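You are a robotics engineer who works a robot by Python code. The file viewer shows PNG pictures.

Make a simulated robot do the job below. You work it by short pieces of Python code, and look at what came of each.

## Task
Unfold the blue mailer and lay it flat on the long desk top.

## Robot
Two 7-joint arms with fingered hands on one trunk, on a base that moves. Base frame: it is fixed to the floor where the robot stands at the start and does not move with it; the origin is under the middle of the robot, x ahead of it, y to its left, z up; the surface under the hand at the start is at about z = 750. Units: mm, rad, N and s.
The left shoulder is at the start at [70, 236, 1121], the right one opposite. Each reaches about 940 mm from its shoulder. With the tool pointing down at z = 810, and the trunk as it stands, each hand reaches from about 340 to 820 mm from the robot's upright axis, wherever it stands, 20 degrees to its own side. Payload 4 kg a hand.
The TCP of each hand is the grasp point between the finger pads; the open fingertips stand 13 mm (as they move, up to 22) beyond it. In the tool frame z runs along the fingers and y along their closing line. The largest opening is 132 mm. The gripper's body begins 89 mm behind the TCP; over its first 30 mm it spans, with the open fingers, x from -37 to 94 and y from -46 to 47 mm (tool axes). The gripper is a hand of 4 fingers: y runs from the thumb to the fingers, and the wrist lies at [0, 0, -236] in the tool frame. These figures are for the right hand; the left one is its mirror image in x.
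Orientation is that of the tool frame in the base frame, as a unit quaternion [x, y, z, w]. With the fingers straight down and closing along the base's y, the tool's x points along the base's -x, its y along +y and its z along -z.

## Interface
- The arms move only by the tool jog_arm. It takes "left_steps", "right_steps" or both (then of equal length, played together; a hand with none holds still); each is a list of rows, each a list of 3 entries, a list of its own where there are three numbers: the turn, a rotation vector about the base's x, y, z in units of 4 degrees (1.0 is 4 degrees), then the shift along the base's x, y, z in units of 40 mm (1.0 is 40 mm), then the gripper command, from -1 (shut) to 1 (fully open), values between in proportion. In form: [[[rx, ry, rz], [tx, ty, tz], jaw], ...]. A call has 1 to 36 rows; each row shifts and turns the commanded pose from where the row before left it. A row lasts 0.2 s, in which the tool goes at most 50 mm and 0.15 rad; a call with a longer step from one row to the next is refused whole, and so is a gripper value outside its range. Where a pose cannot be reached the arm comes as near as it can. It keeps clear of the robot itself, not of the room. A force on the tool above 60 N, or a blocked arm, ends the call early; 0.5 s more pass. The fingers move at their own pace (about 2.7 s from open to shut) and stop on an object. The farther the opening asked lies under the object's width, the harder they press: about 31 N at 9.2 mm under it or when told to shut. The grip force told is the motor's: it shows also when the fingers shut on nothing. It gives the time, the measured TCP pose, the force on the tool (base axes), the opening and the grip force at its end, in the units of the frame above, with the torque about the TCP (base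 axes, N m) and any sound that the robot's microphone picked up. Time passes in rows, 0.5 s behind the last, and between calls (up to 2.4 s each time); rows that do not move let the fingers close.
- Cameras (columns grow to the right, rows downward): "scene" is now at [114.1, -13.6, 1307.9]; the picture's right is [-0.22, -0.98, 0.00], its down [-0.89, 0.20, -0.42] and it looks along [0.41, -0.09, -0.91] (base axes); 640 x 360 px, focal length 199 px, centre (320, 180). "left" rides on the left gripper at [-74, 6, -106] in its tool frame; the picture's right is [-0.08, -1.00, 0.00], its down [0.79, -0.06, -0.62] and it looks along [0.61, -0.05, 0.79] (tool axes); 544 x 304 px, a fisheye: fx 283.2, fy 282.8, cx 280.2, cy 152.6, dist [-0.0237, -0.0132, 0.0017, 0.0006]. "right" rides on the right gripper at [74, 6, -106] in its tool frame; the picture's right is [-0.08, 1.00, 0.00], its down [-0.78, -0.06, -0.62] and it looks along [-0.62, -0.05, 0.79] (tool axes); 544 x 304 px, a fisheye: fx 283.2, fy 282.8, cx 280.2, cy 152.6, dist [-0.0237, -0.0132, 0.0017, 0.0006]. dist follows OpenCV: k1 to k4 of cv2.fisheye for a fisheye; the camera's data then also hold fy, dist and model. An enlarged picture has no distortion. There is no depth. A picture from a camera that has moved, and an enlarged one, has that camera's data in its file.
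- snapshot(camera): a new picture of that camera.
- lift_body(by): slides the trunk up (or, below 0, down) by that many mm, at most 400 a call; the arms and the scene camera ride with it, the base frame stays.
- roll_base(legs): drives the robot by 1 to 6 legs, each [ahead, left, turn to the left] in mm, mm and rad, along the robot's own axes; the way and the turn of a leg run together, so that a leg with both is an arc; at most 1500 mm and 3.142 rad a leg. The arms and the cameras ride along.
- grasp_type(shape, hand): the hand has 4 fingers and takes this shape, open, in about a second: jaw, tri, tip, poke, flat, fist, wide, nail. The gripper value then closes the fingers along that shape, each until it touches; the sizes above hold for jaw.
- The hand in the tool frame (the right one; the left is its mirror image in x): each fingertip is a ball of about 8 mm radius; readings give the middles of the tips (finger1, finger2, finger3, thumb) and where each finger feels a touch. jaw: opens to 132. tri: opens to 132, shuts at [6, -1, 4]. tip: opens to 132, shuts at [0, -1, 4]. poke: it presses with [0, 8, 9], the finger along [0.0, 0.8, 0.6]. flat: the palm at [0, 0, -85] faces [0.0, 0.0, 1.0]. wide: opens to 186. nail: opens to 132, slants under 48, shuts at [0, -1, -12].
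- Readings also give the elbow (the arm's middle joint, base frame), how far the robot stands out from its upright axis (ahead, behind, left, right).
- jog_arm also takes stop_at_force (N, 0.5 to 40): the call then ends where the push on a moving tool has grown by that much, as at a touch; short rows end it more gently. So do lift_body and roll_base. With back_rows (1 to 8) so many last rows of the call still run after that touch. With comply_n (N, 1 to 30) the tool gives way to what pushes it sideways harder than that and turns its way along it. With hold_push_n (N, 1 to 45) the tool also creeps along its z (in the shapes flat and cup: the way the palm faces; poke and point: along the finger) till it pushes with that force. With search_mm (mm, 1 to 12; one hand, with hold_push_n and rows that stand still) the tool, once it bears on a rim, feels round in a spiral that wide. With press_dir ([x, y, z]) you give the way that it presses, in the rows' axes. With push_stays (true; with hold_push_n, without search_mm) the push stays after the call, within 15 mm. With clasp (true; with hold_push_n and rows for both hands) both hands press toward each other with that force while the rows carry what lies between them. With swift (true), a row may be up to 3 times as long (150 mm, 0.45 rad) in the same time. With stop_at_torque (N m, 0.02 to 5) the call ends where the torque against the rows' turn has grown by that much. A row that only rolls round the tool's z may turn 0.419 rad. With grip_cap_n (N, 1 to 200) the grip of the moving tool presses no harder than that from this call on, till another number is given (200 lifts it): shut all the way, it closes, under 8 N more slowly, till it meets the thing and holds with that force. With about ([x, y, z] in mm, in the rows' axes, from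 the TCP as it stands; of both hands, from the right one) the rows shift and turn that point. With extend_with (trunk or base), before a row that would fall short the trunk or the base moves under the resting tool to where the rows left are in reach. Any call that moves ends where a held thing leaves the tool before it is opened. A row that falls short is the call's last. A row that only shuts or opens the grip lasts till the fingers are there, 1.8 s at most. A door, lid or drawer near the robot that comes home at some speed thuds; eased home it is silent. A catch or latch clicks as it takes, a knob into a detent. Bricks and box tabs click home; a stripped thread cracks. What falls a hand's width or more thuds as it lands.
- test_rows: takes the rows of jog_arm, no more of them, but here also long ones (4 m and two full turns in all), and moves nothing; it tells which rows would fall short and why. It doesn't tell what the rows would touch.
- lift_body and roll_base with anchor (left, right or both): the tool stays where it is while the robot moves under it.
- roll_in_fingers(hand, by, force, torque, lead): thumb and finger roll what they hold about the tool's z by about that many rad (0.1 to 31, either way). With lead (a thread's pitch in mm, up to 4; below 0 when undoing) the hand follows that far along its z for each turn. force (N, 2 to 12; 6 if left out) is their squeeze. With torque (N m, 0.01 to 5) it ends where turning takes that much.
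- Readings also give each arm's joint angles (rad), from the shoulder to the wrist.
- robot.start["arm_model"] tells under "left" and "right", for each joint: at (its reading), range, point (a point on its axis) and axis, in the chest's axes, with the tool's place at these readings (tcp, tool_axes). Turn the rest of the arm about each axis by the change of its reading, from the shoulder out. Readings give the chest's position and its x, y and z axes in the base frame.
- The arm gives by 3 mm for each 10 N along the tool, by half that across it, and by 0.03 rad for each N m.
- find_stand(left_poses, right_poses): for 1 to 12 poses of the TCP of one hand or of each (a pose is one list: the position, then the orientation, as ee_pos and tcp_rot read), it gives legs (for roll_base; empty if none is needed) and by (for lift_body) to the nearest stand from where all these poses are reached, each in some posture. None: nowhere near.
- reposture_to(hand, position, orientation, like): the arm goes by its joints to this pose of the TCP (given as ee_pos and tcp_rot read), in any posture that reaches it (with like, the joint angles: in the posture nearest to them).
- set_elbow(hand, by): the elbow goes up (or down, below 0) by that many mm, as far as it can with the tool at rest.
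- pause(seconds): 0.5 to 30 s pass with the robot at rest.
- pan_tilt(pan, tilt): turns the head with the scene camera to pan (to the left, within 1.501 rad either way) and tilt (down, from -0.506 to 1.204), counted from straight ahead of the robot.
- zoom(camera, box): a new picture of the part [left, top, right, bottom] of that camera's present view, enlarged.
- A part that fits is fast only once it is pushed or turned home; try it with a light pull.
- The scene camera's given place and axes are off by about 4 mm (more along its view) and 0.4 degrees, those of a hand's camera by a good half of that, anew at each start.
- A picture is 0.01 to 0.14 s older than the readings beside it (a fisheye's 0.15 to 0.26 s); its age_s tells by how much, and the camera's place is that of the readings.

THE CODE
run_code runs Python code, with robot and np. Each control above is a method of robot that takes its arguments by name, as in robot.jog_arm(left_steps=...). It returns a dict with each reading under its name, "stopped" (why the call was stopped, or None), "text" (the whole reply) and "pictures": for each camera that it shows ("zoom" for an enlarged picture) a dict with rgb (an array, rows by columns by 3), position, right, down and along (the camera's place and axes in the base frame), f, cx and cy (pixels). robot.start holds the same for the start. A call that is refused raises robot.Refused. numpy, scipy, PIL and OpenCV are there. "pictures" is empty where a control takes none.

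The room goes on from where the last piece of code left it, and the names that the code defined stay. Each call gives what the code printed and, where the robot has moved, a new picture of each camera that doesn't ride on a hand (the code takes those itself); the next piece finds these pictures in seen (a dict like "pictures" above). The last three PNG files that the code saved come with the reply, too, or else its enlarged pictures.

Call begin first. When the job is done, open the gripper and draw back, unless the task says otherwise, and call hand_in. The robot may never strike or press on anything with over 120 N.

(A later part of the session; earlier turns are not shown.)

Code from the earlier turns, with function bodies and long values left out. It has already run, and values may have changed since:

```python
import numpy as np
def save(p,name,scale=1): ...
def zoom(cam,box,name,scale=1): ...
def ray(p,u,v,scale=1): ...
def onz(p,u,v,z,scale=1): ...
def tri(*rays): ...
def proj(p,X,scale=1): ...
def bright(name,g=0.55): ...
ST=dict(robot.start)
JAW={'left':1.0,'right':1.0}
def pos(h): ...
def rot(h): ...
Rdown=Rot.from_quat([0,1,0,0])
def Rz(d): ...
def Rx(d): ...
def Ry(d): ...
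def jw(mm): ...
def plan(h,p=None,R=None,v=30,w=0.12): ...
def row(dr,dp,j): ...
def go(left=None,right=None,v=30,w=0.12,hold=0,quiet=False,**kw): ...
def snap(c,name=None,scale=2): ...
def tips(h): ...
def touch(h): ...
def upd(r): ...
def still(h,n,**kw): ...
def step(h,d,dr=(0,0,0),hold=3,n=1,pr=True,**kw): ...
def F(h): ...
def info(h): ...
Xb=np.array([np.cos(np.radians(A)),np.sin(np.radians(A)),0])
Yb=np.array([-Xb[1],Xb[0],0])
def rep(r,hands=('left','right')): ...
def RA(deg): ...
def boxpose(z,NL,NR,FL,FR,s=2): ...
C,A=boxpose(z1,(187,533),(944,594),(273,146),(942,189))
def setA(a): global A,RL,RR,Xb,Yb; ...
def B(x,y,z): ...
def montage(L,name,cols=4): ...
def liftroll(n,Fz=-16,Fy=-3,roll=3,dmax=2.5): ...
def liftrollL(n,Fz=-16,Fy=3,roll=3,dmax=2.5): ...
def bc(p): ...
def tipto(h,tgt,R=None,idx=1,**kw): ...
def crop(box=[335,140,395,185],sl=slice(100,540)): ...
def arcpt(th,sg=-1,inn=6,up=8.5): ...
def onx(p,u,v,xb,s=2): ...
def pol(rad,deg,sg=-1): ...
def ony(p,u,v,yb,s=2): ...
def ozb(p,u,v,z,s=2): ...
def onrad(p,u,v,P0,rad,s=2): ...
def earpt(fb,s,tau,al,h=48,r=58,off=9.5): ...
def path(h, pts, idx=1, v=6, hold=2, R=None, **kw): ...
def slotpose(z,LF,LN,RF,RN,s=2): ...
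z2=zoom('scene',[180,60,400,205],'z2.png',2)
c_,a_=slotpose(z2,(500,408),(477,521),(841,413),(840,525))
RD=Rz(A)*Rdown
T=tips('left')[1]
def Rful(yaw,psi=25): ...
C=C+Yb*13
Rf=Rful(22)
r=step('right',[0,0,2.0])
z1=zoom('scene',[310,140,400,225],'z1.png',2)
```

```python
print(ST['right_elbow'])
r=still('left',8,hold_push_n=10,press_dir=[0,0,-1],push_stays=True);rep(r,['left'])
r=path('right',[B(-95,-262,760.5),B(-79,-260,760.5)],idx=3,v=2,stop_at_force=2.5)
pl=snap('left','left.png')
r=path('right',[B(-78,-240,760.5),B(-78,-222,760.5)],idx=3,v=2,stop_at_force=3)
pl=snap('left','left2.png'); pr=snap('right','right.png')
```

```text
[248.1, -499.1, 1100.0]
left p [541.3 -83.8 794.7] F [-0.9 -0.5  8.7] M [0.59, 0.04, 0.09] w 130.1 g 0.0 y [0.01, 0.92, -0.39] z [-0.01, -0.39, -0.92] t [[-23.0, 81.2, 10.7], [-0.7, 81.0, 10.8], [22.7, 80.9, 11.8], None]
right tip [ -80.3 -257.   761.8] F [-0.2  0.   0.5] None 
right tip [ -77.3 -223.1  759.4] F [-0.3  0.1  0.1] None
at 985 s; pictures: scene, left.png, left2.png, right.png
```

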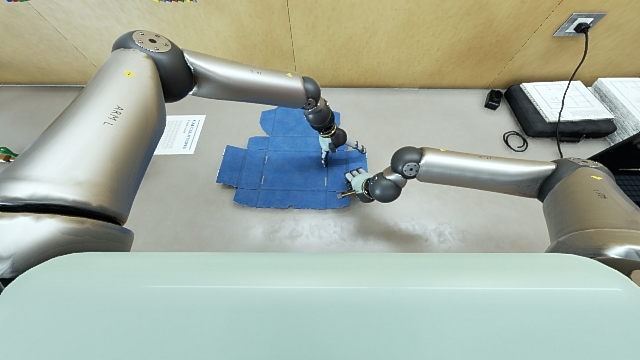

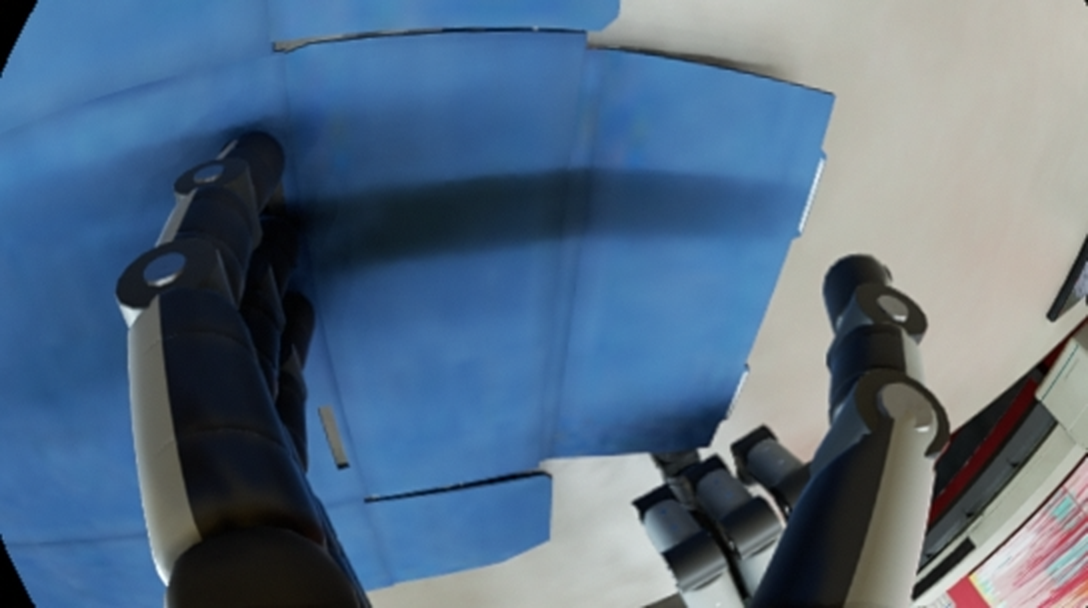

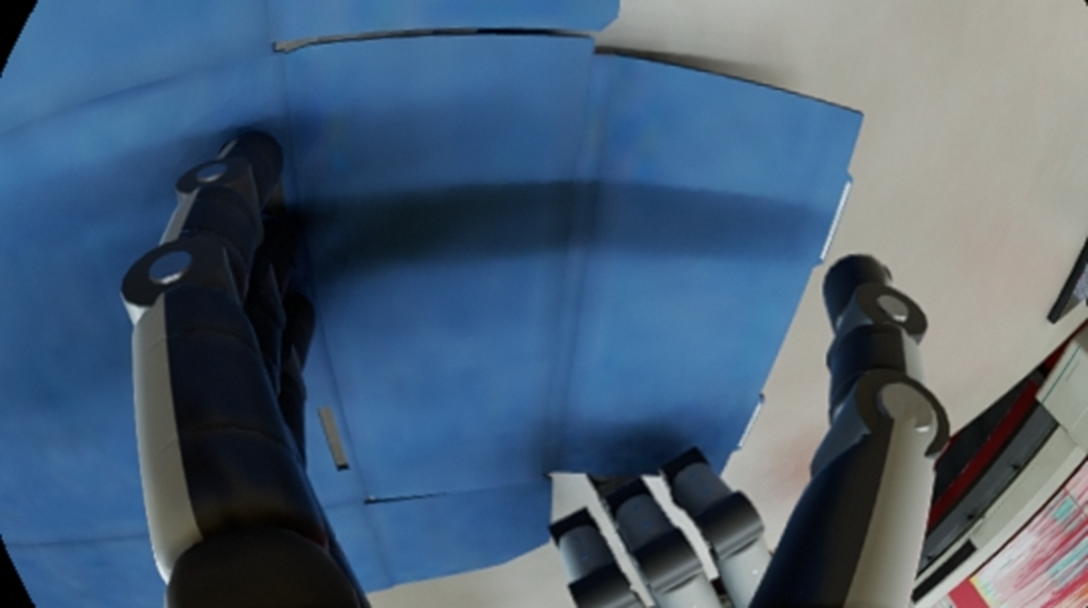

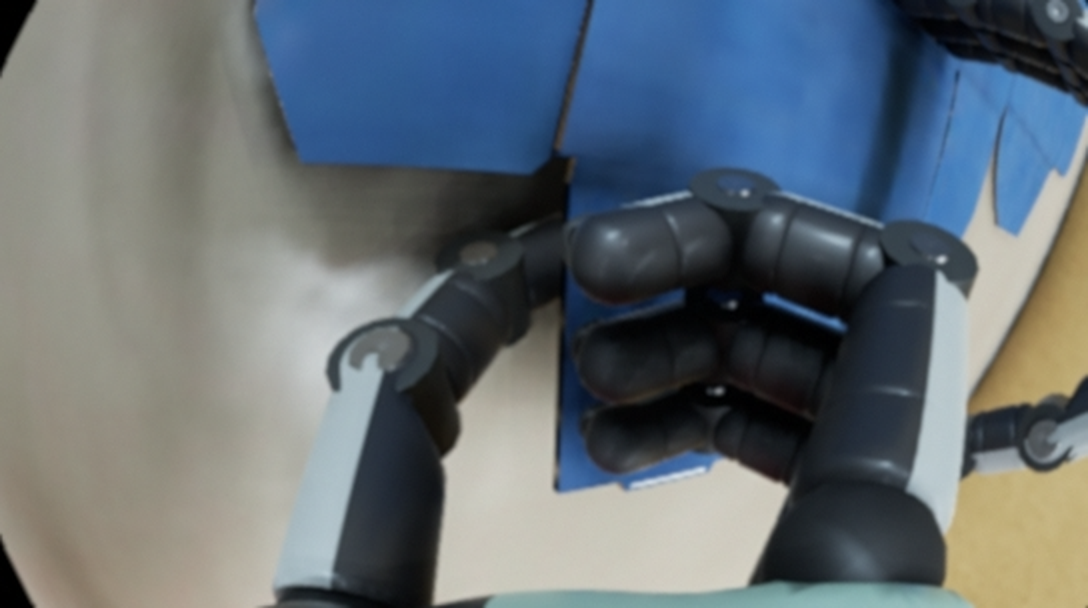

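```python
def lview():
    p=robot.snapshot(camera='left')['pictures']['left']; return p['rgb']
L=[]
for dd in (12,4,3,2):
    T=tips('left')[1]
    r=step('left',[0,0,0],dr=Xb*dd,n=max(2,dd//2),hold=3,about=(T-pos('left')).tolist(),hold_push_n=9,press_dir=[0,0,-1])
    print('  ',bc(tips('left')[1]),bc(tips('left')[3])); L.append(lview())
montage(L,'m.png',2)
pr=snap('right','right.png')
z1=zoom('scene',[310,140,400,225],'z1.png',2)
```

```text
[542.  -88.2 780.6] F [-0.1 -0.5  6. ] other [-0.5 -0.7 -1. ] t [None, [0.9, 80.3, 11.4], [24.4, 78.6, 12.4], [0.1, -77.5, 12.6]]  []
   [  43.7 -117.7  760.7] [  43.4 -264.2  792.4]
[541.5 -89.1 775.3] F [ 0.2 -0.6  6.6] other [-0.3  0.1 -2. ] t [[-23.0, 76.9, 11.5], [0.2, 75.8, 12.1], [23.6, 79.3, 11.1], [-0.3, -74.1, 11.4]]  []
   [  43.1 -117.5  760.2] [  41.9 -265.6  782.8]
[542.4 -89.7 772.4] F [ 0.4 -1.2  8. ] other [-0.3  0.5 -2.5] t [[-23.8, 73.6, 12.8], [-0.2, 73.8, 12.9], [26.2, 78.6, 10.7], [0.6, -74.2, 12.1]]  []
   [  43.6 -117.4  761.3] [  44.1 -265.2  774.8]
[540.7 -90.6 770.3] F [-0.1 -0.9  7.8] other [-0.2  0.8 -3. ] t [None, [-0.2, 75.2, 12.0], [24.5, 75.9, 11.7], [0.1, -73.9, 11.1]]  []
   [  41.9 -118.   761.5] [  42.  -268.3  771.7]
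at 991 s; pictures: scene, m.png, right.png, z1.png
```

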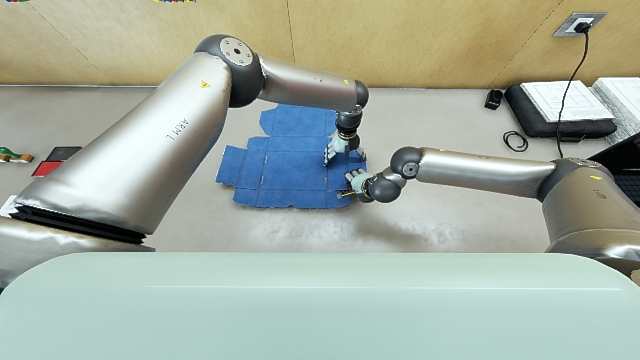

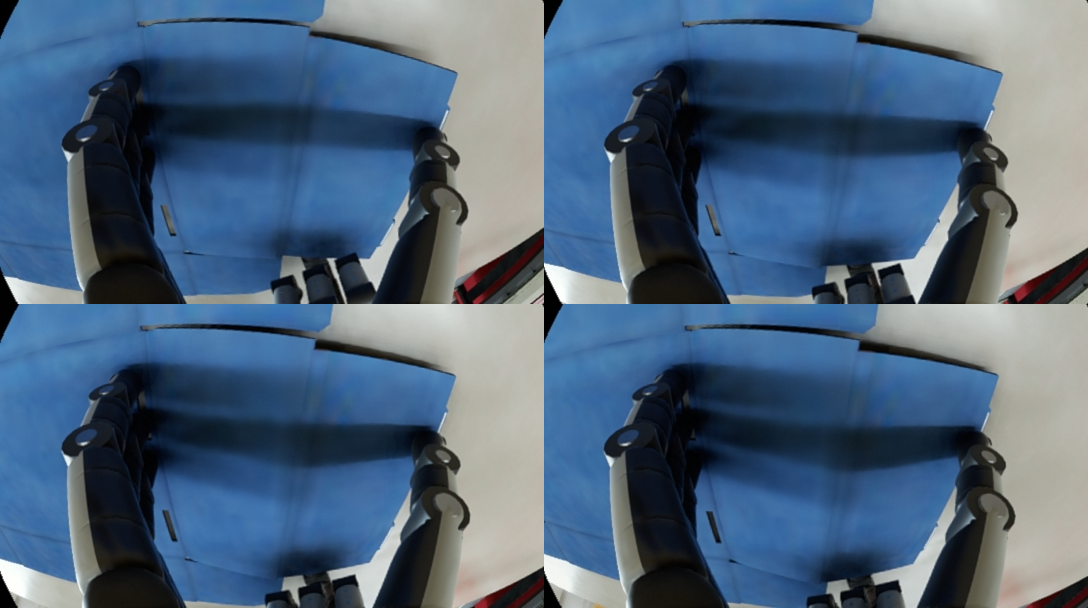

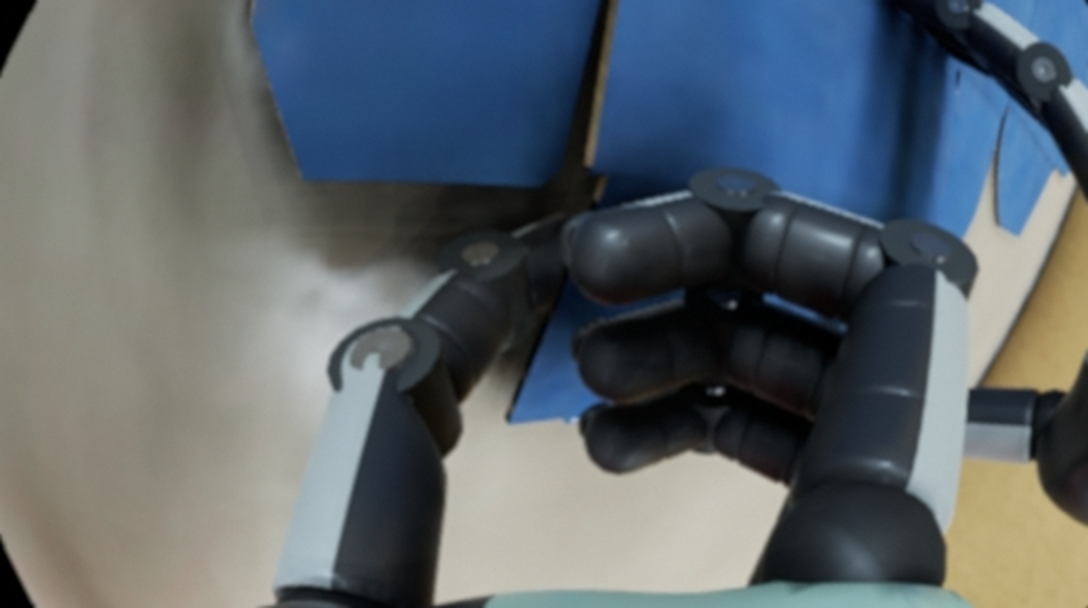

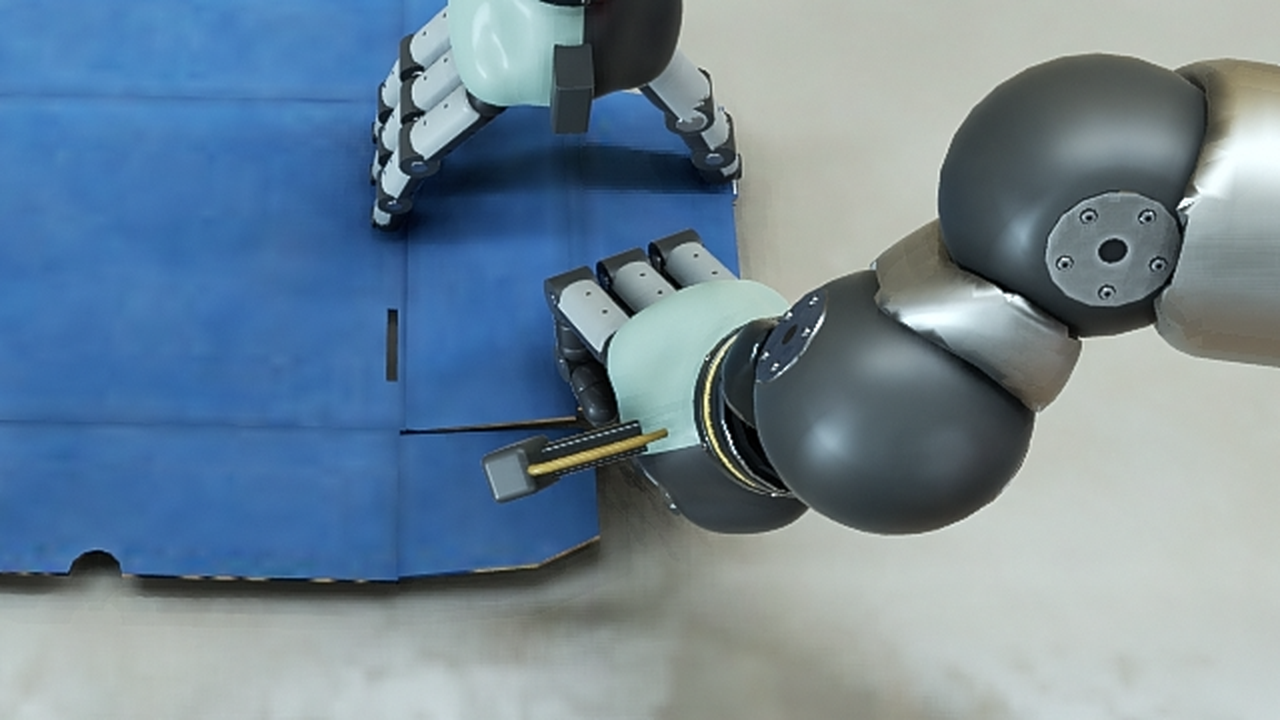

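```python
T=tips('left')[1]
r=step('left',[0,0,0],dr=Xb*3,n=3,hold=8,about=(T-pos('left')).tolist(),hold_push_n=18,press_dir=[0,0,-1])
print('  ',bc(tips('left')[1]),bc(tips('left')[3]),bc(tips('right')[3]))
pr=snap('right','right.png')
r=upd(robot.pause(seconds=5))
T=tips('left')[1]
r=step('left',[0,0,2],dr=-Xb*18,n=6,hold=3,about=(T-pos('left')).tolist(),hold_push_n=8,press_dir=[0,0,-1])
r=path('right',[B(-108,-232,761),B(-112,-240,770)],idx=3,v=3,stop_at_force=4)
r=upd(robot.pause(seconds=5))
pr=snap('right','right2.png')
r=go(right=dict(d=[0,-80,50]),v=10,quiet=True,hold=1)
z1=zoom('scene',[310,140,400,225],'z1.png',2)
```

```text
[542.3 -91.4 765.2] F [-0.3 -0.3 17.9] other [ 0.5  1.7 -4.1] t [[-22.9, 73.9, 12.2], [0.8, 74.8, 11.8], [23.6, 76.5, 10.5], [0.4, -73.5, 10.0]]  []
   [  43.4 -118.4  760. ] [  43.7 -269.   763. ] [ -77.4 -222.9  759.9]
[542.6 -84.9 788.2] F [-0.4 -0.3 11.8] other [-0.1 -0.3 -0.2] t [None, [-0.1, 80.7, 11.2], [21.9, 80.0, 12.4], None]  []
right tip [-112.2 -239.7  770.2] F [ 0.  -0.2 -0.2] None
at 1012 s; pictures: scene, right.png, right2.png, z1.png
```

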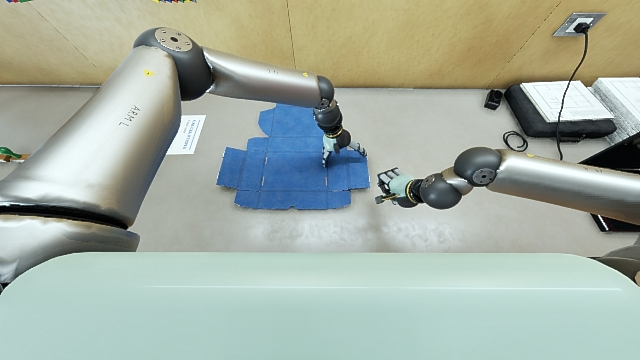

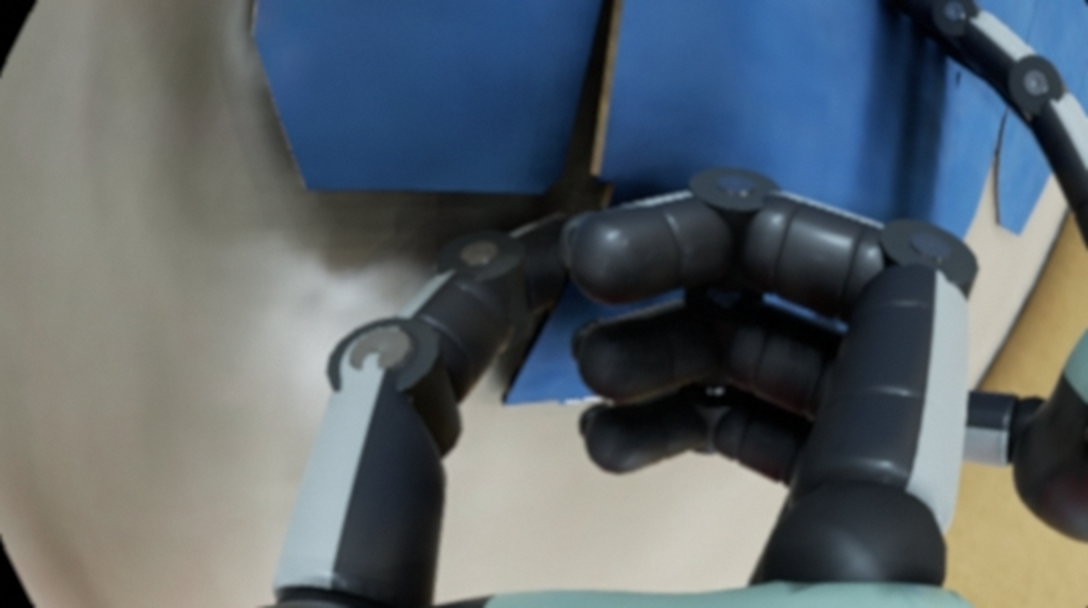

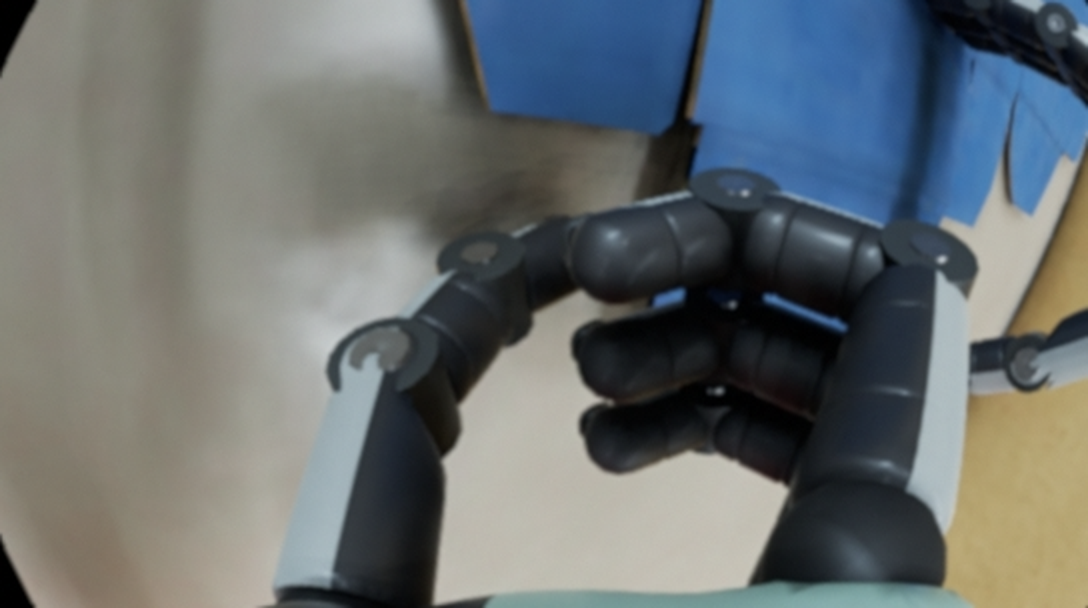

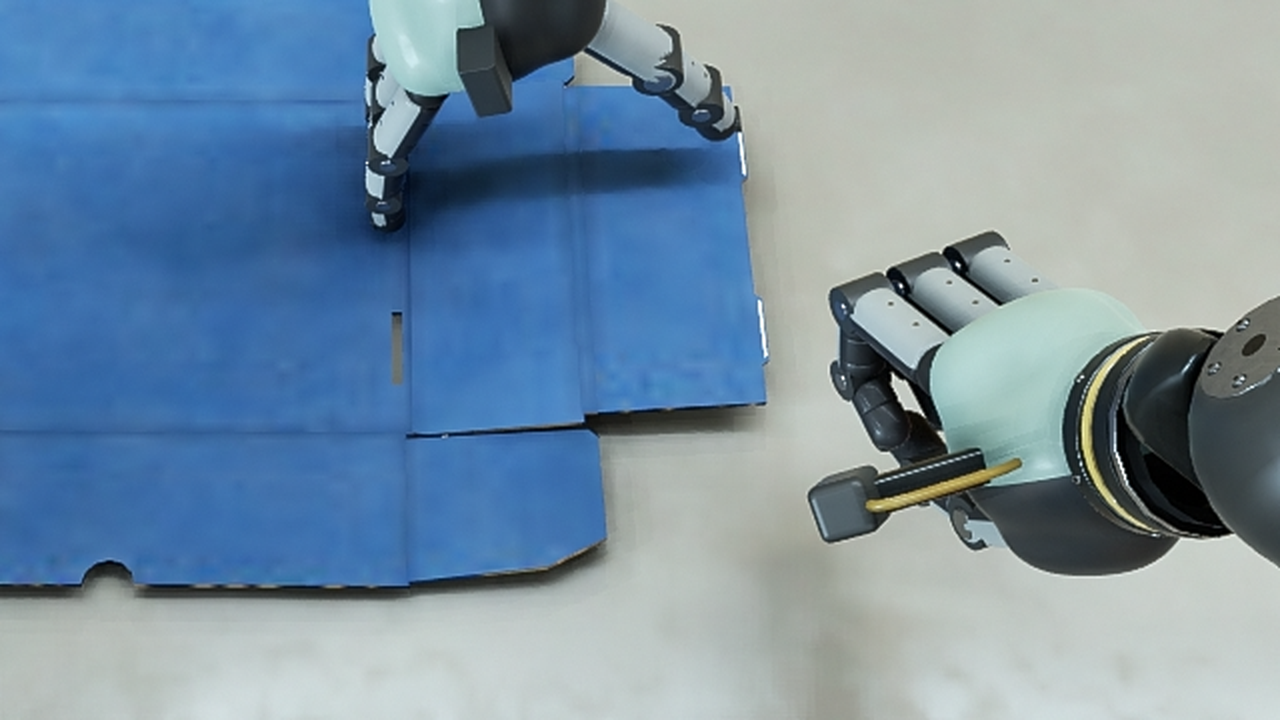

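```python
print(onx(z1,408,436,-88),onx(z1,583,423,-88),onx(z1,765,404,-83))
r=go(left=dict(d=[0,0,45]),v=10,quiet=True)
r=go(left=dict(p=B(20,-150,860),R=RD),v=15,quiet=True)
r=go(left=dict(j=jw(20)),hold=10,quiet=True)
r=tipto('left',B(0,-188,800),v=15,hold=1,quiet=True)
r=tipto('left',B(0,-188,770),v=5,hold=1,stop_at_force=4,quiet=True)
r=go(left=dict(d=[0,0,-12]),v=2,stop_at_force=4,quiet=True)
r=still('left',8,hold_push_n=8);rep(r,['left'])
for i in range(2): r=upd(robot.pause(seconds=30))
r=go(left=dict(d=[0,0,70]),v=10,quiet=True)
r=go(left=dict(p=B(20,0,860)),v=20,quiet=True,hold=1)
r=upd(robot.pause(seconds=10))
z1=zoom('scene',[310,140,400,225],'z1.png',2)
```

```text
[ -88.  -131.6  750.7] [ -88.  -205.9  767.2] [ -83.  -281.6  778.2]
left p [ 499.  -104.3  765.9] F [1.1 0.6 7.4] M [-0.01, 0.07, -0.03] w 19.7 g 0.1 y [0.01, 1.0, -0.0] z [-0.0, -0.0, -1.0] t [None, None, [23.0, 17.2, 14.7], [-0.3, -21.9, 14.5]]
at 1101 s; pictures: scene, z1.png
```

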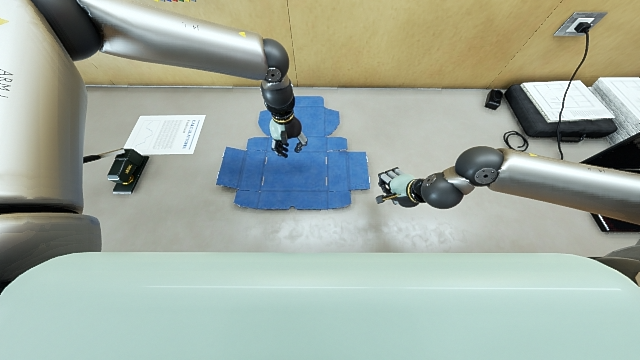

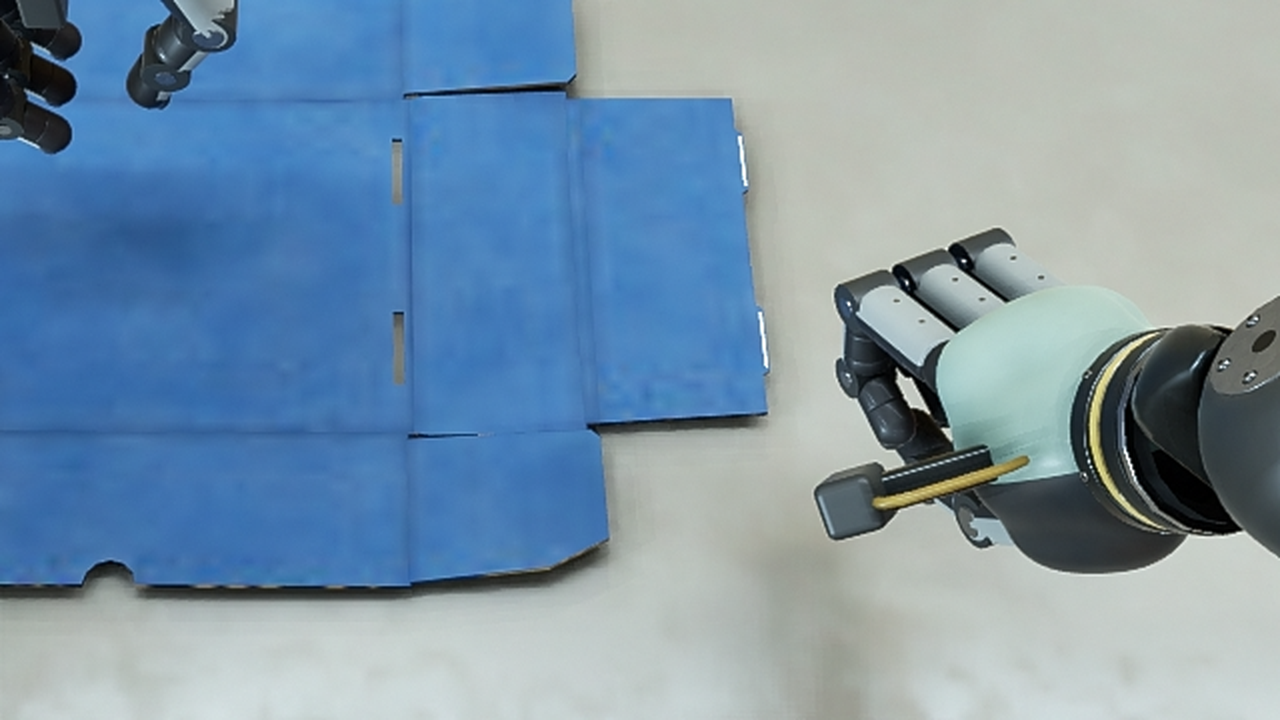

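```python
r=go(right=dict(p=[430,-330,900]),v=15,quiet=True)
r=go(right=dict(p=[470,-330,920],R=Rdown),v=15,w=0.08,quiet=True)
r=upd(robot.grasp_type(shape='jaw',hand='right')); JAW['right']=1
r=go(right=dict(p=[480,-330,920],R=Rz(90)*Rdown,j=1),v=15,w=0.1,quiet=True)
r=go(left=dict(p=B(10,0,800),R=RD,j=1),v=15,hold=10,quiet=True)
r=go(left=dict(p=B(10,0,775)),v=10,quiet=True)
r=go(left=dict(d=[0,0,-14]),v=2,stop_at_force=3,quiet=True)
r=still('left',6,hold_push_n=9);rep(r,['left'])
r=go(left=dict(d=[0,-190,0]),v=6,hold=1,hold_push_n=9)
r=go(left=dict(d=[0,0,110]),v=12,quiet=True)
r=go(left=dict(p=[470,330,920]),v=25,quiet=True)
r=go(left=dict(p=[470,330,920],R=Rz(90)*Rdown),right=dict(p=[500,-330,920],R=Rz(178)*Rdown),v=25,quiet=True)
r=go(left=dict(p=[440,330,920],R=Rz(179)*Rdown),v=25,hold=1,quiet=True)
r=upd(robot.grasp_type(shape='poke',hand='left'))
print(ST['left_joint angles'],ST['right_joint angles'],ST['left_fingertips'])
z2=zoom('scene',[240,85,440,225],'z2.png',2)
```

```text
left p [511.2 100.1 765. ] F [-0.8 -0.2  7.2] M [0.19, 0.05, -0.01] w 131.4 g 0.0 y [0.02, 1.0, 0.0] z [0.0, 0.0, -1.0] t [[-23.0, 74.3, 11.0], [-0.4, 74.1, 12.4], [22.5, 74.1, 12.1], [-0.4, -75.4, 11.4]]
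left p [511.5 -86.7 765. ] F [ 0.1  3.6 11.2] M [0.02, 0.02, 0.01] w 132.1 g 0.2 y [0.02, 1.0, 0.01] z [0.0, 0.01, -1.0] t [[-23.2, 72.9, 12.2], [-0.5, 73.9, 11.7], [23.3, 74.2, 11.6], [-0.6, -76.6, 10.6]]
[1.958, 1.089, -2.063, 2.093, -1.361, 0.077, 0.956] [2.066, 0.913, -2.271, 1.883, -1.201, 0.192, -2.203] [[-23.2, 9.1, -29.7], [0.4, 8.9, -30.7], [23.5, 9.0, -29.4], [-0.6, 3.0, 4.9]]
at 1142 s; pictures: scene, z2.png
```

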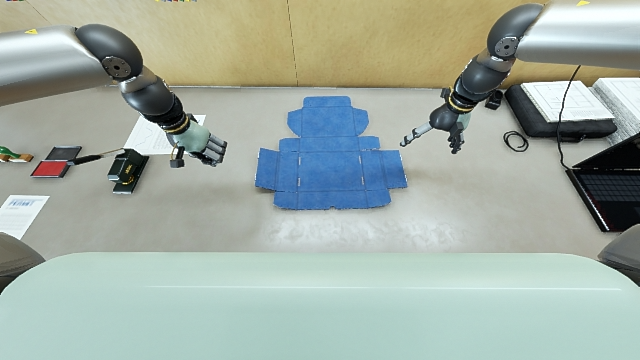

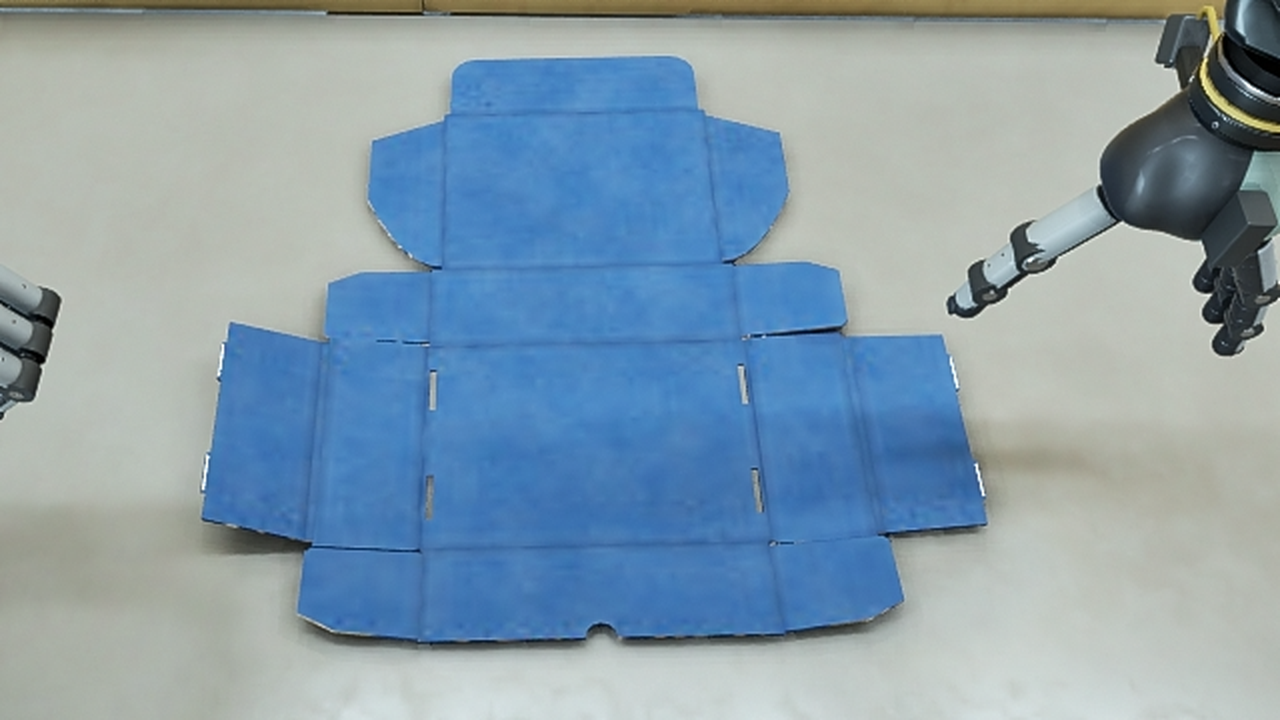

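```python
c_,a_=slotpose(z2,(433,390),(429,497),(743,384),(757,490)); print(c_,a_)
setA(a_); C=c_+Yb*3
print(C,A,Xb,Yb)
print(pos('left'),pos('right'),tips('left'),tips('right'))
```

```text
[array([450.7,  80. , 752.7]), array([ 456.8, -160.9,  752.7]), array([543. ,  81.5, 752.7]), array([ 548.8, -158.8,  752.7])] [499.8 -39.6 752.7] 1.4306631203612101
[499.8 -39.6 752.7] 1.4306631203612101
[499.7 -36.6 752.7] 1.4306631203612101 [1. 0. 0.] [-0.  1.  0.]
[440.9 329.8 920.6] [ 499.4 -331.3  920.8] [[417.6 320.9 950.3]
 [441.2 320.8 951.3]
 [464.3 320.4 949.9]
 [440.2 326.8 915.7]] [[ 519.3 -406.   915.8]
 [ 497.1 -405.6  915.3]
 [ 473.5 -404.8  916.4]
 [ 502.1 -255.1  918. ]]
at 1142 s; pictures: none, as the robot has not moved
```

```python
s=snap('scene','s.png',2)
z3=zoom('scene',[180,40,500,220],'z3.png',2)
print(z3['rgb'].shape, z2['rgb'].shape, z2['f'], z3['f'])
```

```text
(360, 640, 3) (360, 640, 3) 512.1 398.3
at 1142 s; pictures: s.png, z3.png
```

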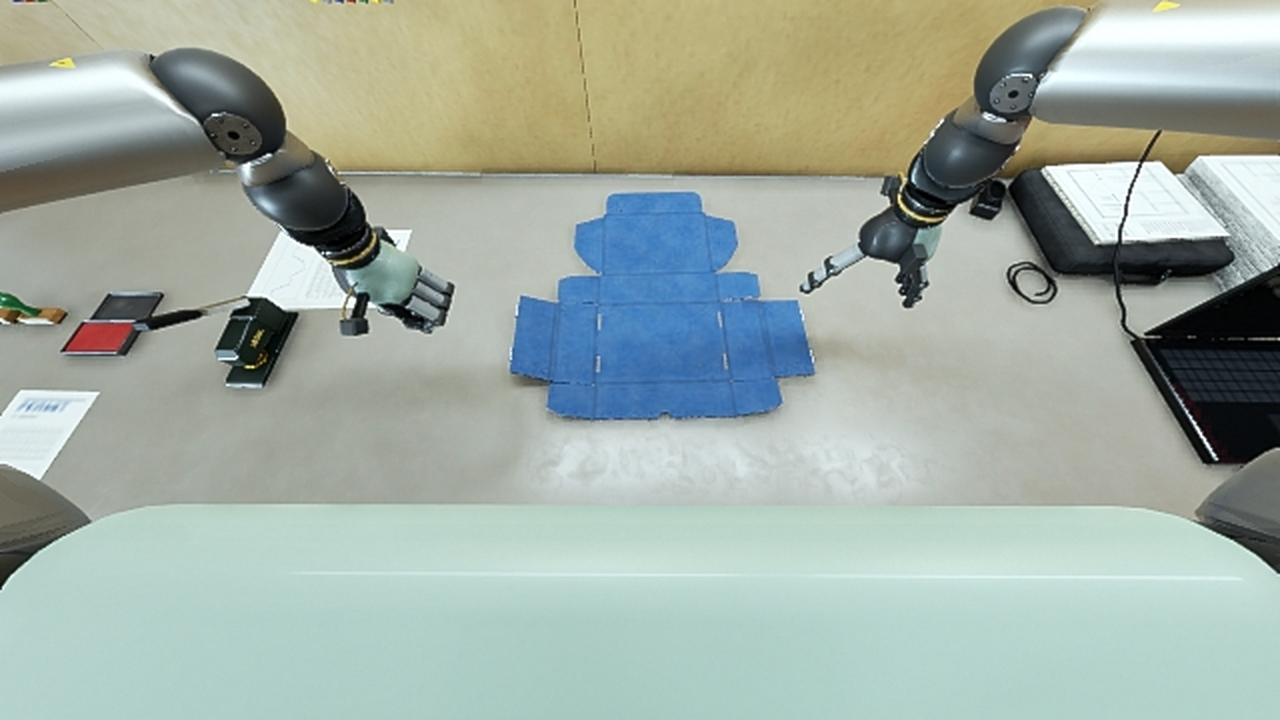

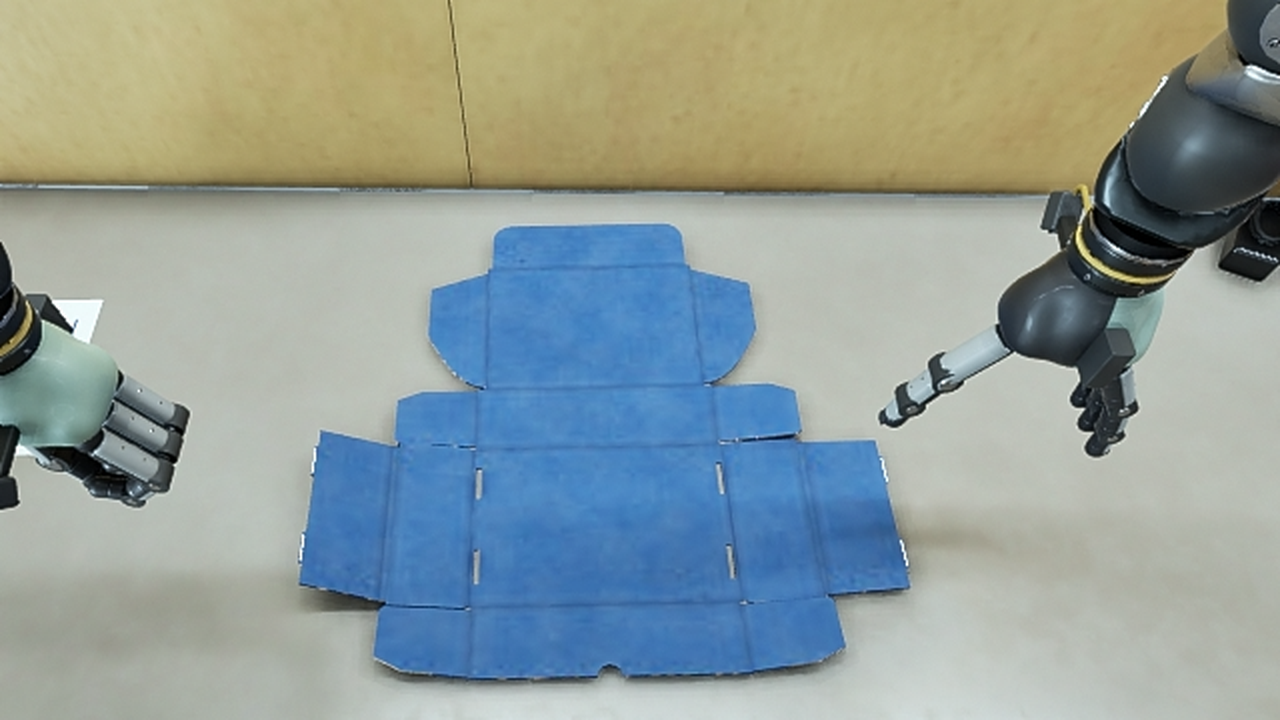

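```python
c_,a_=slotpose(z3,(479,484),(477,567),(720,479),(731,562))
setA(a_); C=c_+Yb*3
print(C,A)
for nm,uv in dict(Lfar=(321,431),Lnear=(300,584),Rfar=(876,441),Rnear=(910,588)).items():
    print(nm, bc(onz(z3,*uv,752.7,2)), bc(onx(z3,*uv,87 if 'far' in nm else -87,2)) if True else '')
print(ST['left_joint_angles'] if 'left_joint_angles' in ST else list(ST.keys()))
```

```text
[array([450.2,  78.9, 752.7]), array([ 455.8, -160.9,  752.7]), array([542.2,  81.4, 752.7]), array([ 548.4, -158.7,  752.7])] [499.1 -39.8 752.7] 1.4241512438067692
[499.1 -36.8 752.7] 1.4241512438067692
Lfar [114.1 281.3 752.7] [-404.4  315.4  789.6]
Lnear [-59.9 281.4 752.7] [-578.5  312.8  809.8]
Rfar [  88.4 -287.9  752.7] [-418.2 -239.8  754.7]
Rnear [ -77.1 -286.1  752.7] [-591.8 -223.8  774.6]
['stopped', 'text', 'clock', 'left_ee_pos', 'left_tcp_rot', 'left_contact_force', 'left_moment', 'left_gripper_width', 'left_gripper_force', 'left_shape', 'left_fingertips', 'left_joint angles', 'left_elbow', 'right_ee_pos', 'right_tcp_rot', 'right_contact_force', 'right_moment', 'right_gripper_width', 'right_gripper_force', 'right_shape', 'right_fingertips', 'right_joint angles', 'right_elbow', 'trunk travel left (down, up)', 'robot x, y, heading', 'stands out', 'chest position', 'chest axes', 'head pan, tilt', 'pictures', 'arm_model', "left joints allow a turn about the tool's z of", "right joints allow a turn about the tool's z of", 'stopped in row 11 (left hand)', 'left_still pressing with', 'stopped in row 10 (right hand)', 'stopped in row 2 (left hand)', 'stopped in row 6 (left hand)', 'stopped in row 4 (left hand)', 'stopped in row 7 (left hand)', 'stopped in row 3 (right hand)', 'stopped in row 1 (right hand)', 'stopped in row 6 (right hand)', 'right_still pressing with', 'stopped in row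 5 (right hand)', 'stopped in row 7 (right hand)', 'stopped in row 5 (left hand)', 'stopped in row 12 (left hand)']
at 1142 s; pictures: none, as the robot has not moved
```

```python
def trows(h,poses):
    p0,R0=pos(h),rot(h); rows=[]
    for p,R in poses:
        rows.append(row((R*R0.inv()).as_rotvec(),np.array(p)-p0,JAW[h])); p0,R0=np.array(p),R
    r=robot.test_rows(**{h+'_steps':rows}); print(r['text'][:700]); return r
from scipy.spatial.transform import Rotation as Rot
RS=Rz(180+A)*Rdown
def rollX(d): return Rot.from_rotvec(Xb*np.radians(d))
def tcp_for(h,tgt,R,idx): return np.array(tgt)-R.apply(np.array(ST[h+'_fingertips'][idx],float))
R25=rollX(25)*RS
p25=tcp_for('right',B(42,118,761),R25,1); p0_=tcp_for('right',B(42,118,761),RS,1)
print(p25,p0_)
trows('right',[(p25+[0,0,100],R25),(p25,R25),(p0_,RS)])
RF=Rful(-22)
trows('left',[(tcp_for('left',B(-115,262,900),RF,3),RF),(tcp_for('left',B(-108,256,775),RF,3),RF),(tcp_for('left',B(-78,222,760.5),RF,3),RF)])
print(ST['left_joint angles'],ST['right_joint angles'],JAW)
for nm,uv in dict(Lfar=(321,431),Lnear=(300,584),Rfar=(876,441),Rnear=(910,588)).items():
    print(nm, onx(z3,*uv,85 if 'far' in nm else -85,2))
```

```text
[536.1 147.1 797.6] [535.9 156.4 766.7]
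every row is in reach
right fingertips at the last pose, as now bent (base frame): [[561.0, 83.0, 762.0], [538.0, 82.0, 762.0], [515.0, 82.0, 761.0], [534.0, 232.0, 764.0]]
left hand would fall short: row 1, 2 (row 1: joint 4 at its end (1 is at the shoulder); short by 29.0 mm and 0.297 rad; another posture of the arm reaches the last pose; with extend_with the robot looks for a place from which the rows are in reach)
left fingertips at the last pose, as now bent (base frame): [[399.0, 165.0, 794.0], [406.0, 186.0, 795.0], [415.0, 208.0, 794.0], [415.0, 183.0, 761.0]]
[1.958, 1.089, -2.063, 2.093, -1.361, 0.077, 0.956] [2.066, 0.913, -2.271, 1.883, -1.201, 0.192, -2.203] {'left': 1, 'right': 1}
Lfar [ 85.  267.5 792.4]
Lnear [-85.  263.  805.6]
Rfar [  85.  -285.5  757.6]
Rnear [ -85.  -277.5  770.2]
at 1142 s; pictures: scene
```

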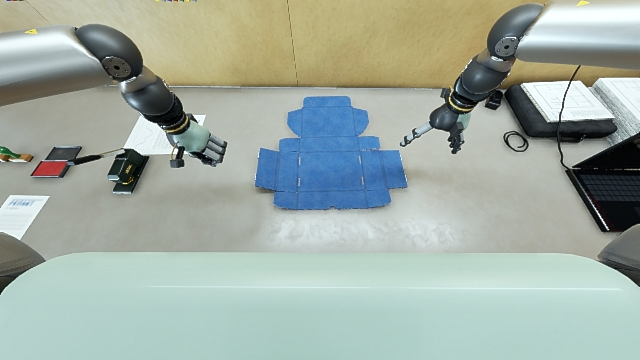

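```python
print(ST['trunk travel left (down, up)'],ST['chest position'],ST['robot x, y, heading'],ST['left_elbow'],ST['right_elbow'])
def pl(p,R): return list(map(float,p))+list(map(float,R.as_quat()))
LP=[pl(tcp_for('left',B(-115,262,850),RF,3),RF),pl(tcp_for('left',B(-108,256,775),RF,3),RF),pl(tcp_for('left',B(-78,222,760.5),RF,3),RF)]
RP=[pl(p25,R25),pl(p0_,RS)]
r=robot.find_stand(left_poses=LP,right_poses=RP); print(r['text'][:600])
trows('left',[(tcp_for('left',B(-115,262,850),RF,3),RF),(tcp_for('left',B(-108,256,775),RF,3),RF),(tcp_for('left',B(-78,222,760.5),RF,3),RF)])
```

```text
[-716.0, 224.0] [5.3, 0.4, 1235.9] [-0.4, 0.9, -0.002] [247.7, 531.9, 1290.3] [283.0, -496.9, 1329.0]
legs: [[0.0, 0.0, 0.262]]
by: -100.0
left hand would fall short: row 1 (row 1: joint 4 at its end (1 is at the shoulder); short by 13.0 mm and 0.122 rad; another posture of the arm reaches the last pose; with extend_with the robot looks for a place from which the rows are in reach)
left fingertips at the last pose, as now bent (base frame): [[399.0, 165.0, 794.0], [406.0, 186.0, 795.0], [415.0, 208.0, 794.0], [415.0, 183.0, 761.0]]
at 1142 s; pictures: scene
```

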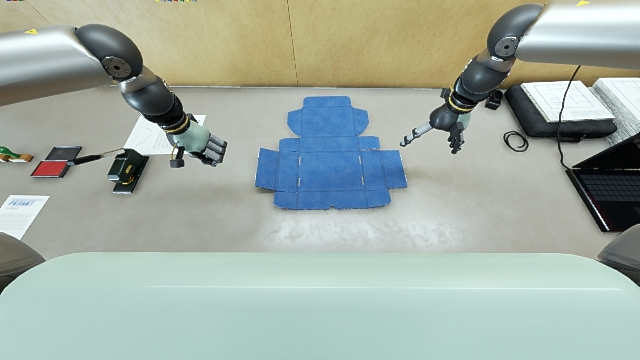

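```python
r=upd(robot.lift_body(by=60)); rep(r)
trows('right',[(p25+[0,0,100],R25),(p25,R25),(p0_,RS)])
trows('left',[(tcp_for('left',B(-115,262,860),RF,3),RF),(tcp_for('left',B(-108,256,775),RF,3),RF),(tcp_for('left',B(-78,222,760.5),RF,3),RF)])
```

```text
left p [442.3 330.4 978.6] F [-1.5  0.   0.4] M [0.0, -0.05, -0.01] w 0.1 g 0.1 y [-0.01, -1.0, -0.01] z [-0.0, 0.01, -1.0] t None
right p [ 499.6 -331.   981. ] F [-0.2  0.8 -1. ] M [0.03, -0.01, 0.0] w 130.2 g 0.0 y [-0.04, -1.0, 0.0] z [-0.0, -0.0, -1.0] t None
right hand would fall short: row 3 (row 3: joint 2 at its end (1 is at the shoulder); short by 7.0 mm and 0.087 rad; the last pose is in reach with the trunk moved by -100.0 mm; with extend_with the robot looks for a place from which the rows are in reach)
right fingertips at the last pose, as now bent (base frame): [[561.0, 83.0, 761.0], [538.0, 82.0, 761.0], [515.0, 82.0, 761.0], [534.0, 232.0, 764.0]]
every row is in reach
left fingertips at the last pose, as now bent (base frame): [[401.0, 164.0, 800.0], [409.0, 185.0, 800.0], [417.0, 207.0, 800.0], [414.0, 183.0, 762.0]]
at 1143 s; pictures: scene
```

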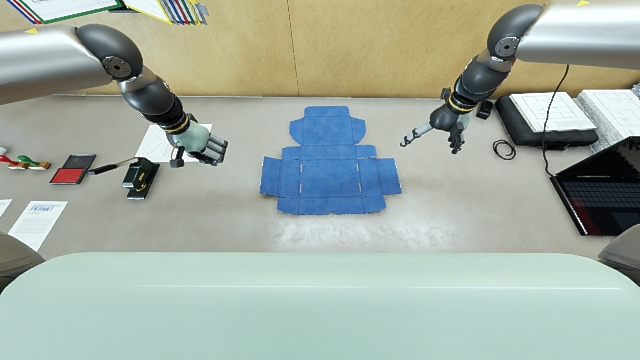

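```python
r=upd(robot.lift_body(by=-50)); rep(r)
trows('right',[(p25+[0,0,100],R25),(p25,R25),(p0_,RS),(p0_+[0,0,-3],rollX(-3)*RS)])
trows('left',[(tcp_for('left',B(-110,290,830),RF,3),RF),(tcp_for('left',B(-108,256,775),RF,3),RF),(tcp_for('left',B(-115,256,762),RF,3),RF),(tcp_for('left',B(-78,222,760.5),RF,3),RF)])
```

```text
left p [439.5 330.5 929.8] F [0.7 0.3 0.1] M [0.0, 0.02, -0.01] w 0.1 g 0.0 y [-0.01, -1.0, -0.0] z [0.0, 0.0, -1.0] t None
right p [ 499.  -330.1  930.6] F [0.3 0.4 0.4] M [0.0, -0.04, 0.02] w 130.2 g 0.0 y [-0.04, -1.0, 0.0] z [-0.0, -0.0, -1.0] t None
right hand would fall short: row 4 (row 4: joint 2 at its end (1 is at the shoulder); short by 5.0 mm and 0.087 rad; no clear posture reaches the last pose from here; it does with the base 100.0 mm ahead and 0.0 to the left; it does with the tool turned by [0.262, 0.0, 0.0] rad about the base axes; with extend_with the robot looks for a place from which the rows are in reach)
right fingertips at the last pose, as now bent (base frame): [[562.0, 82.0, 763.0], [539.0, 81.0, 763.0], [516.0, 81.0, 762.0], [535.0, 231.0, 757.0]]
every row is in reach
left fingertips at the last pose, as now bent (base frame): [[403.0, 163.0, 799.0], [411.0, 185.0, 799.0], [420.0, 207.0, 799.0], [417.0, 183.0, 760.0]]
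at 1144 s; pictures: scene
```

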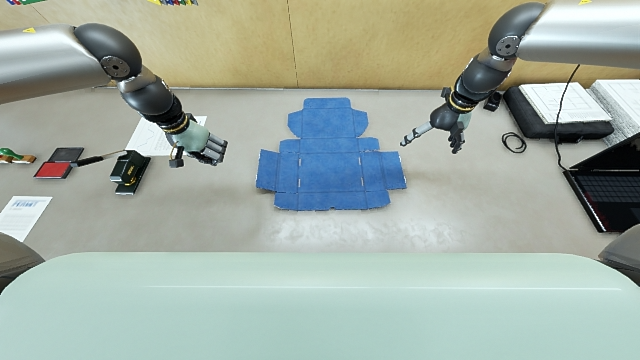

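```python
go(right=dict(p=B(20,0,860),R=RS),v=35)
go(right=dict(p=B(20,0,775),R=RS),v=20,hold=2)
r=step('right',[0,0,-12],n=6,hold=2,stop_at_force=4)
r=still('right',6,hold_push_n=9,press_dir=[0,0,-1]); rep(r,['right'])
r=step('right',[0,-55,0],n=14,hold=2,hold_push_n=9,press_dir=[0,0,-1])
go(right=dict(d=[0,0,30]),v=10)
go(right=dict(p=[500,-330,930]),v=35,hold=2)
z3=zoom('scene',[180,40,500,220],'z3.png',2)
```

```text
right p [518.1 -36.7 860.2] F [-0.1 -0.1  0.4] M [0.03, -0.02, -0.02] w 130.2 g 0.0 y [0.03, -1.0, -0.0] z [0.0, 0.0, -1.0] t None
right p [520.2 -36.7 775.5] F [-0.  -0.1 -0.6] M [-0.01, -0.02, -0.01] w 130.2 g 0.0 y [0.02, -1.0, -0.0] z [-0.0, -0.0, -1.0] t None
[521.9 -37.5 765.1] F [0.3 1.5 3.9] other [ 1.  -0.7  0.8] t [[22.6, 74.3, 12.7], [0.6, 74.6, 12.6], None, [0.5, -76.3, 12.0]] stopped in row 8 (right hand): the force on the tool changed by as much as was asked; the commanded pose now lies on the row's line, as far along as the tool got []
right p [522.3 -36.4 764.4] F [-0.6 -0.8  7.4] M [-0.13, 0.01, -0.02] w 132.1 g 0.2 y [0.02, -1.0, 0.0] z [-0.0, -0.0, -1.0] t [[22.7, 75.2, 11.5], [-0.4, 75.1, 10.4], [-23.4, 75.3, 12.0], [-0.3, -75.8, 10.8]]
[521.6 -89.4 764.1] F [0.  2.5 9.4] other [ 0.4 -0.5 -0.1] t [[22.8, 74.0, 12.6], [0.1, 74.3, 12.1], [-23.1, 74.2, 11.8], [0.1, -75.7, 10.6]]  []
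right p [522.5 -92.9 792.4] F [-0.5  0.2 -0.5] M [0.01, 0.01, -0.01] w 131.4 g 0.1 y [0.02, -1.0, -0.0] z [-0.0, 0.0, -1.0] t None
right p [ 499.  -326.7  926. ] F [-0.3 -0.3  0.2] M [-0.01, -0.01, -0.01] w 131.4 g 0.1 y [0.02, -1.0, -0.0] z [-0.0, 0.0, -1.0] t None
at 1159 s; pictures: scene, z3.png
```

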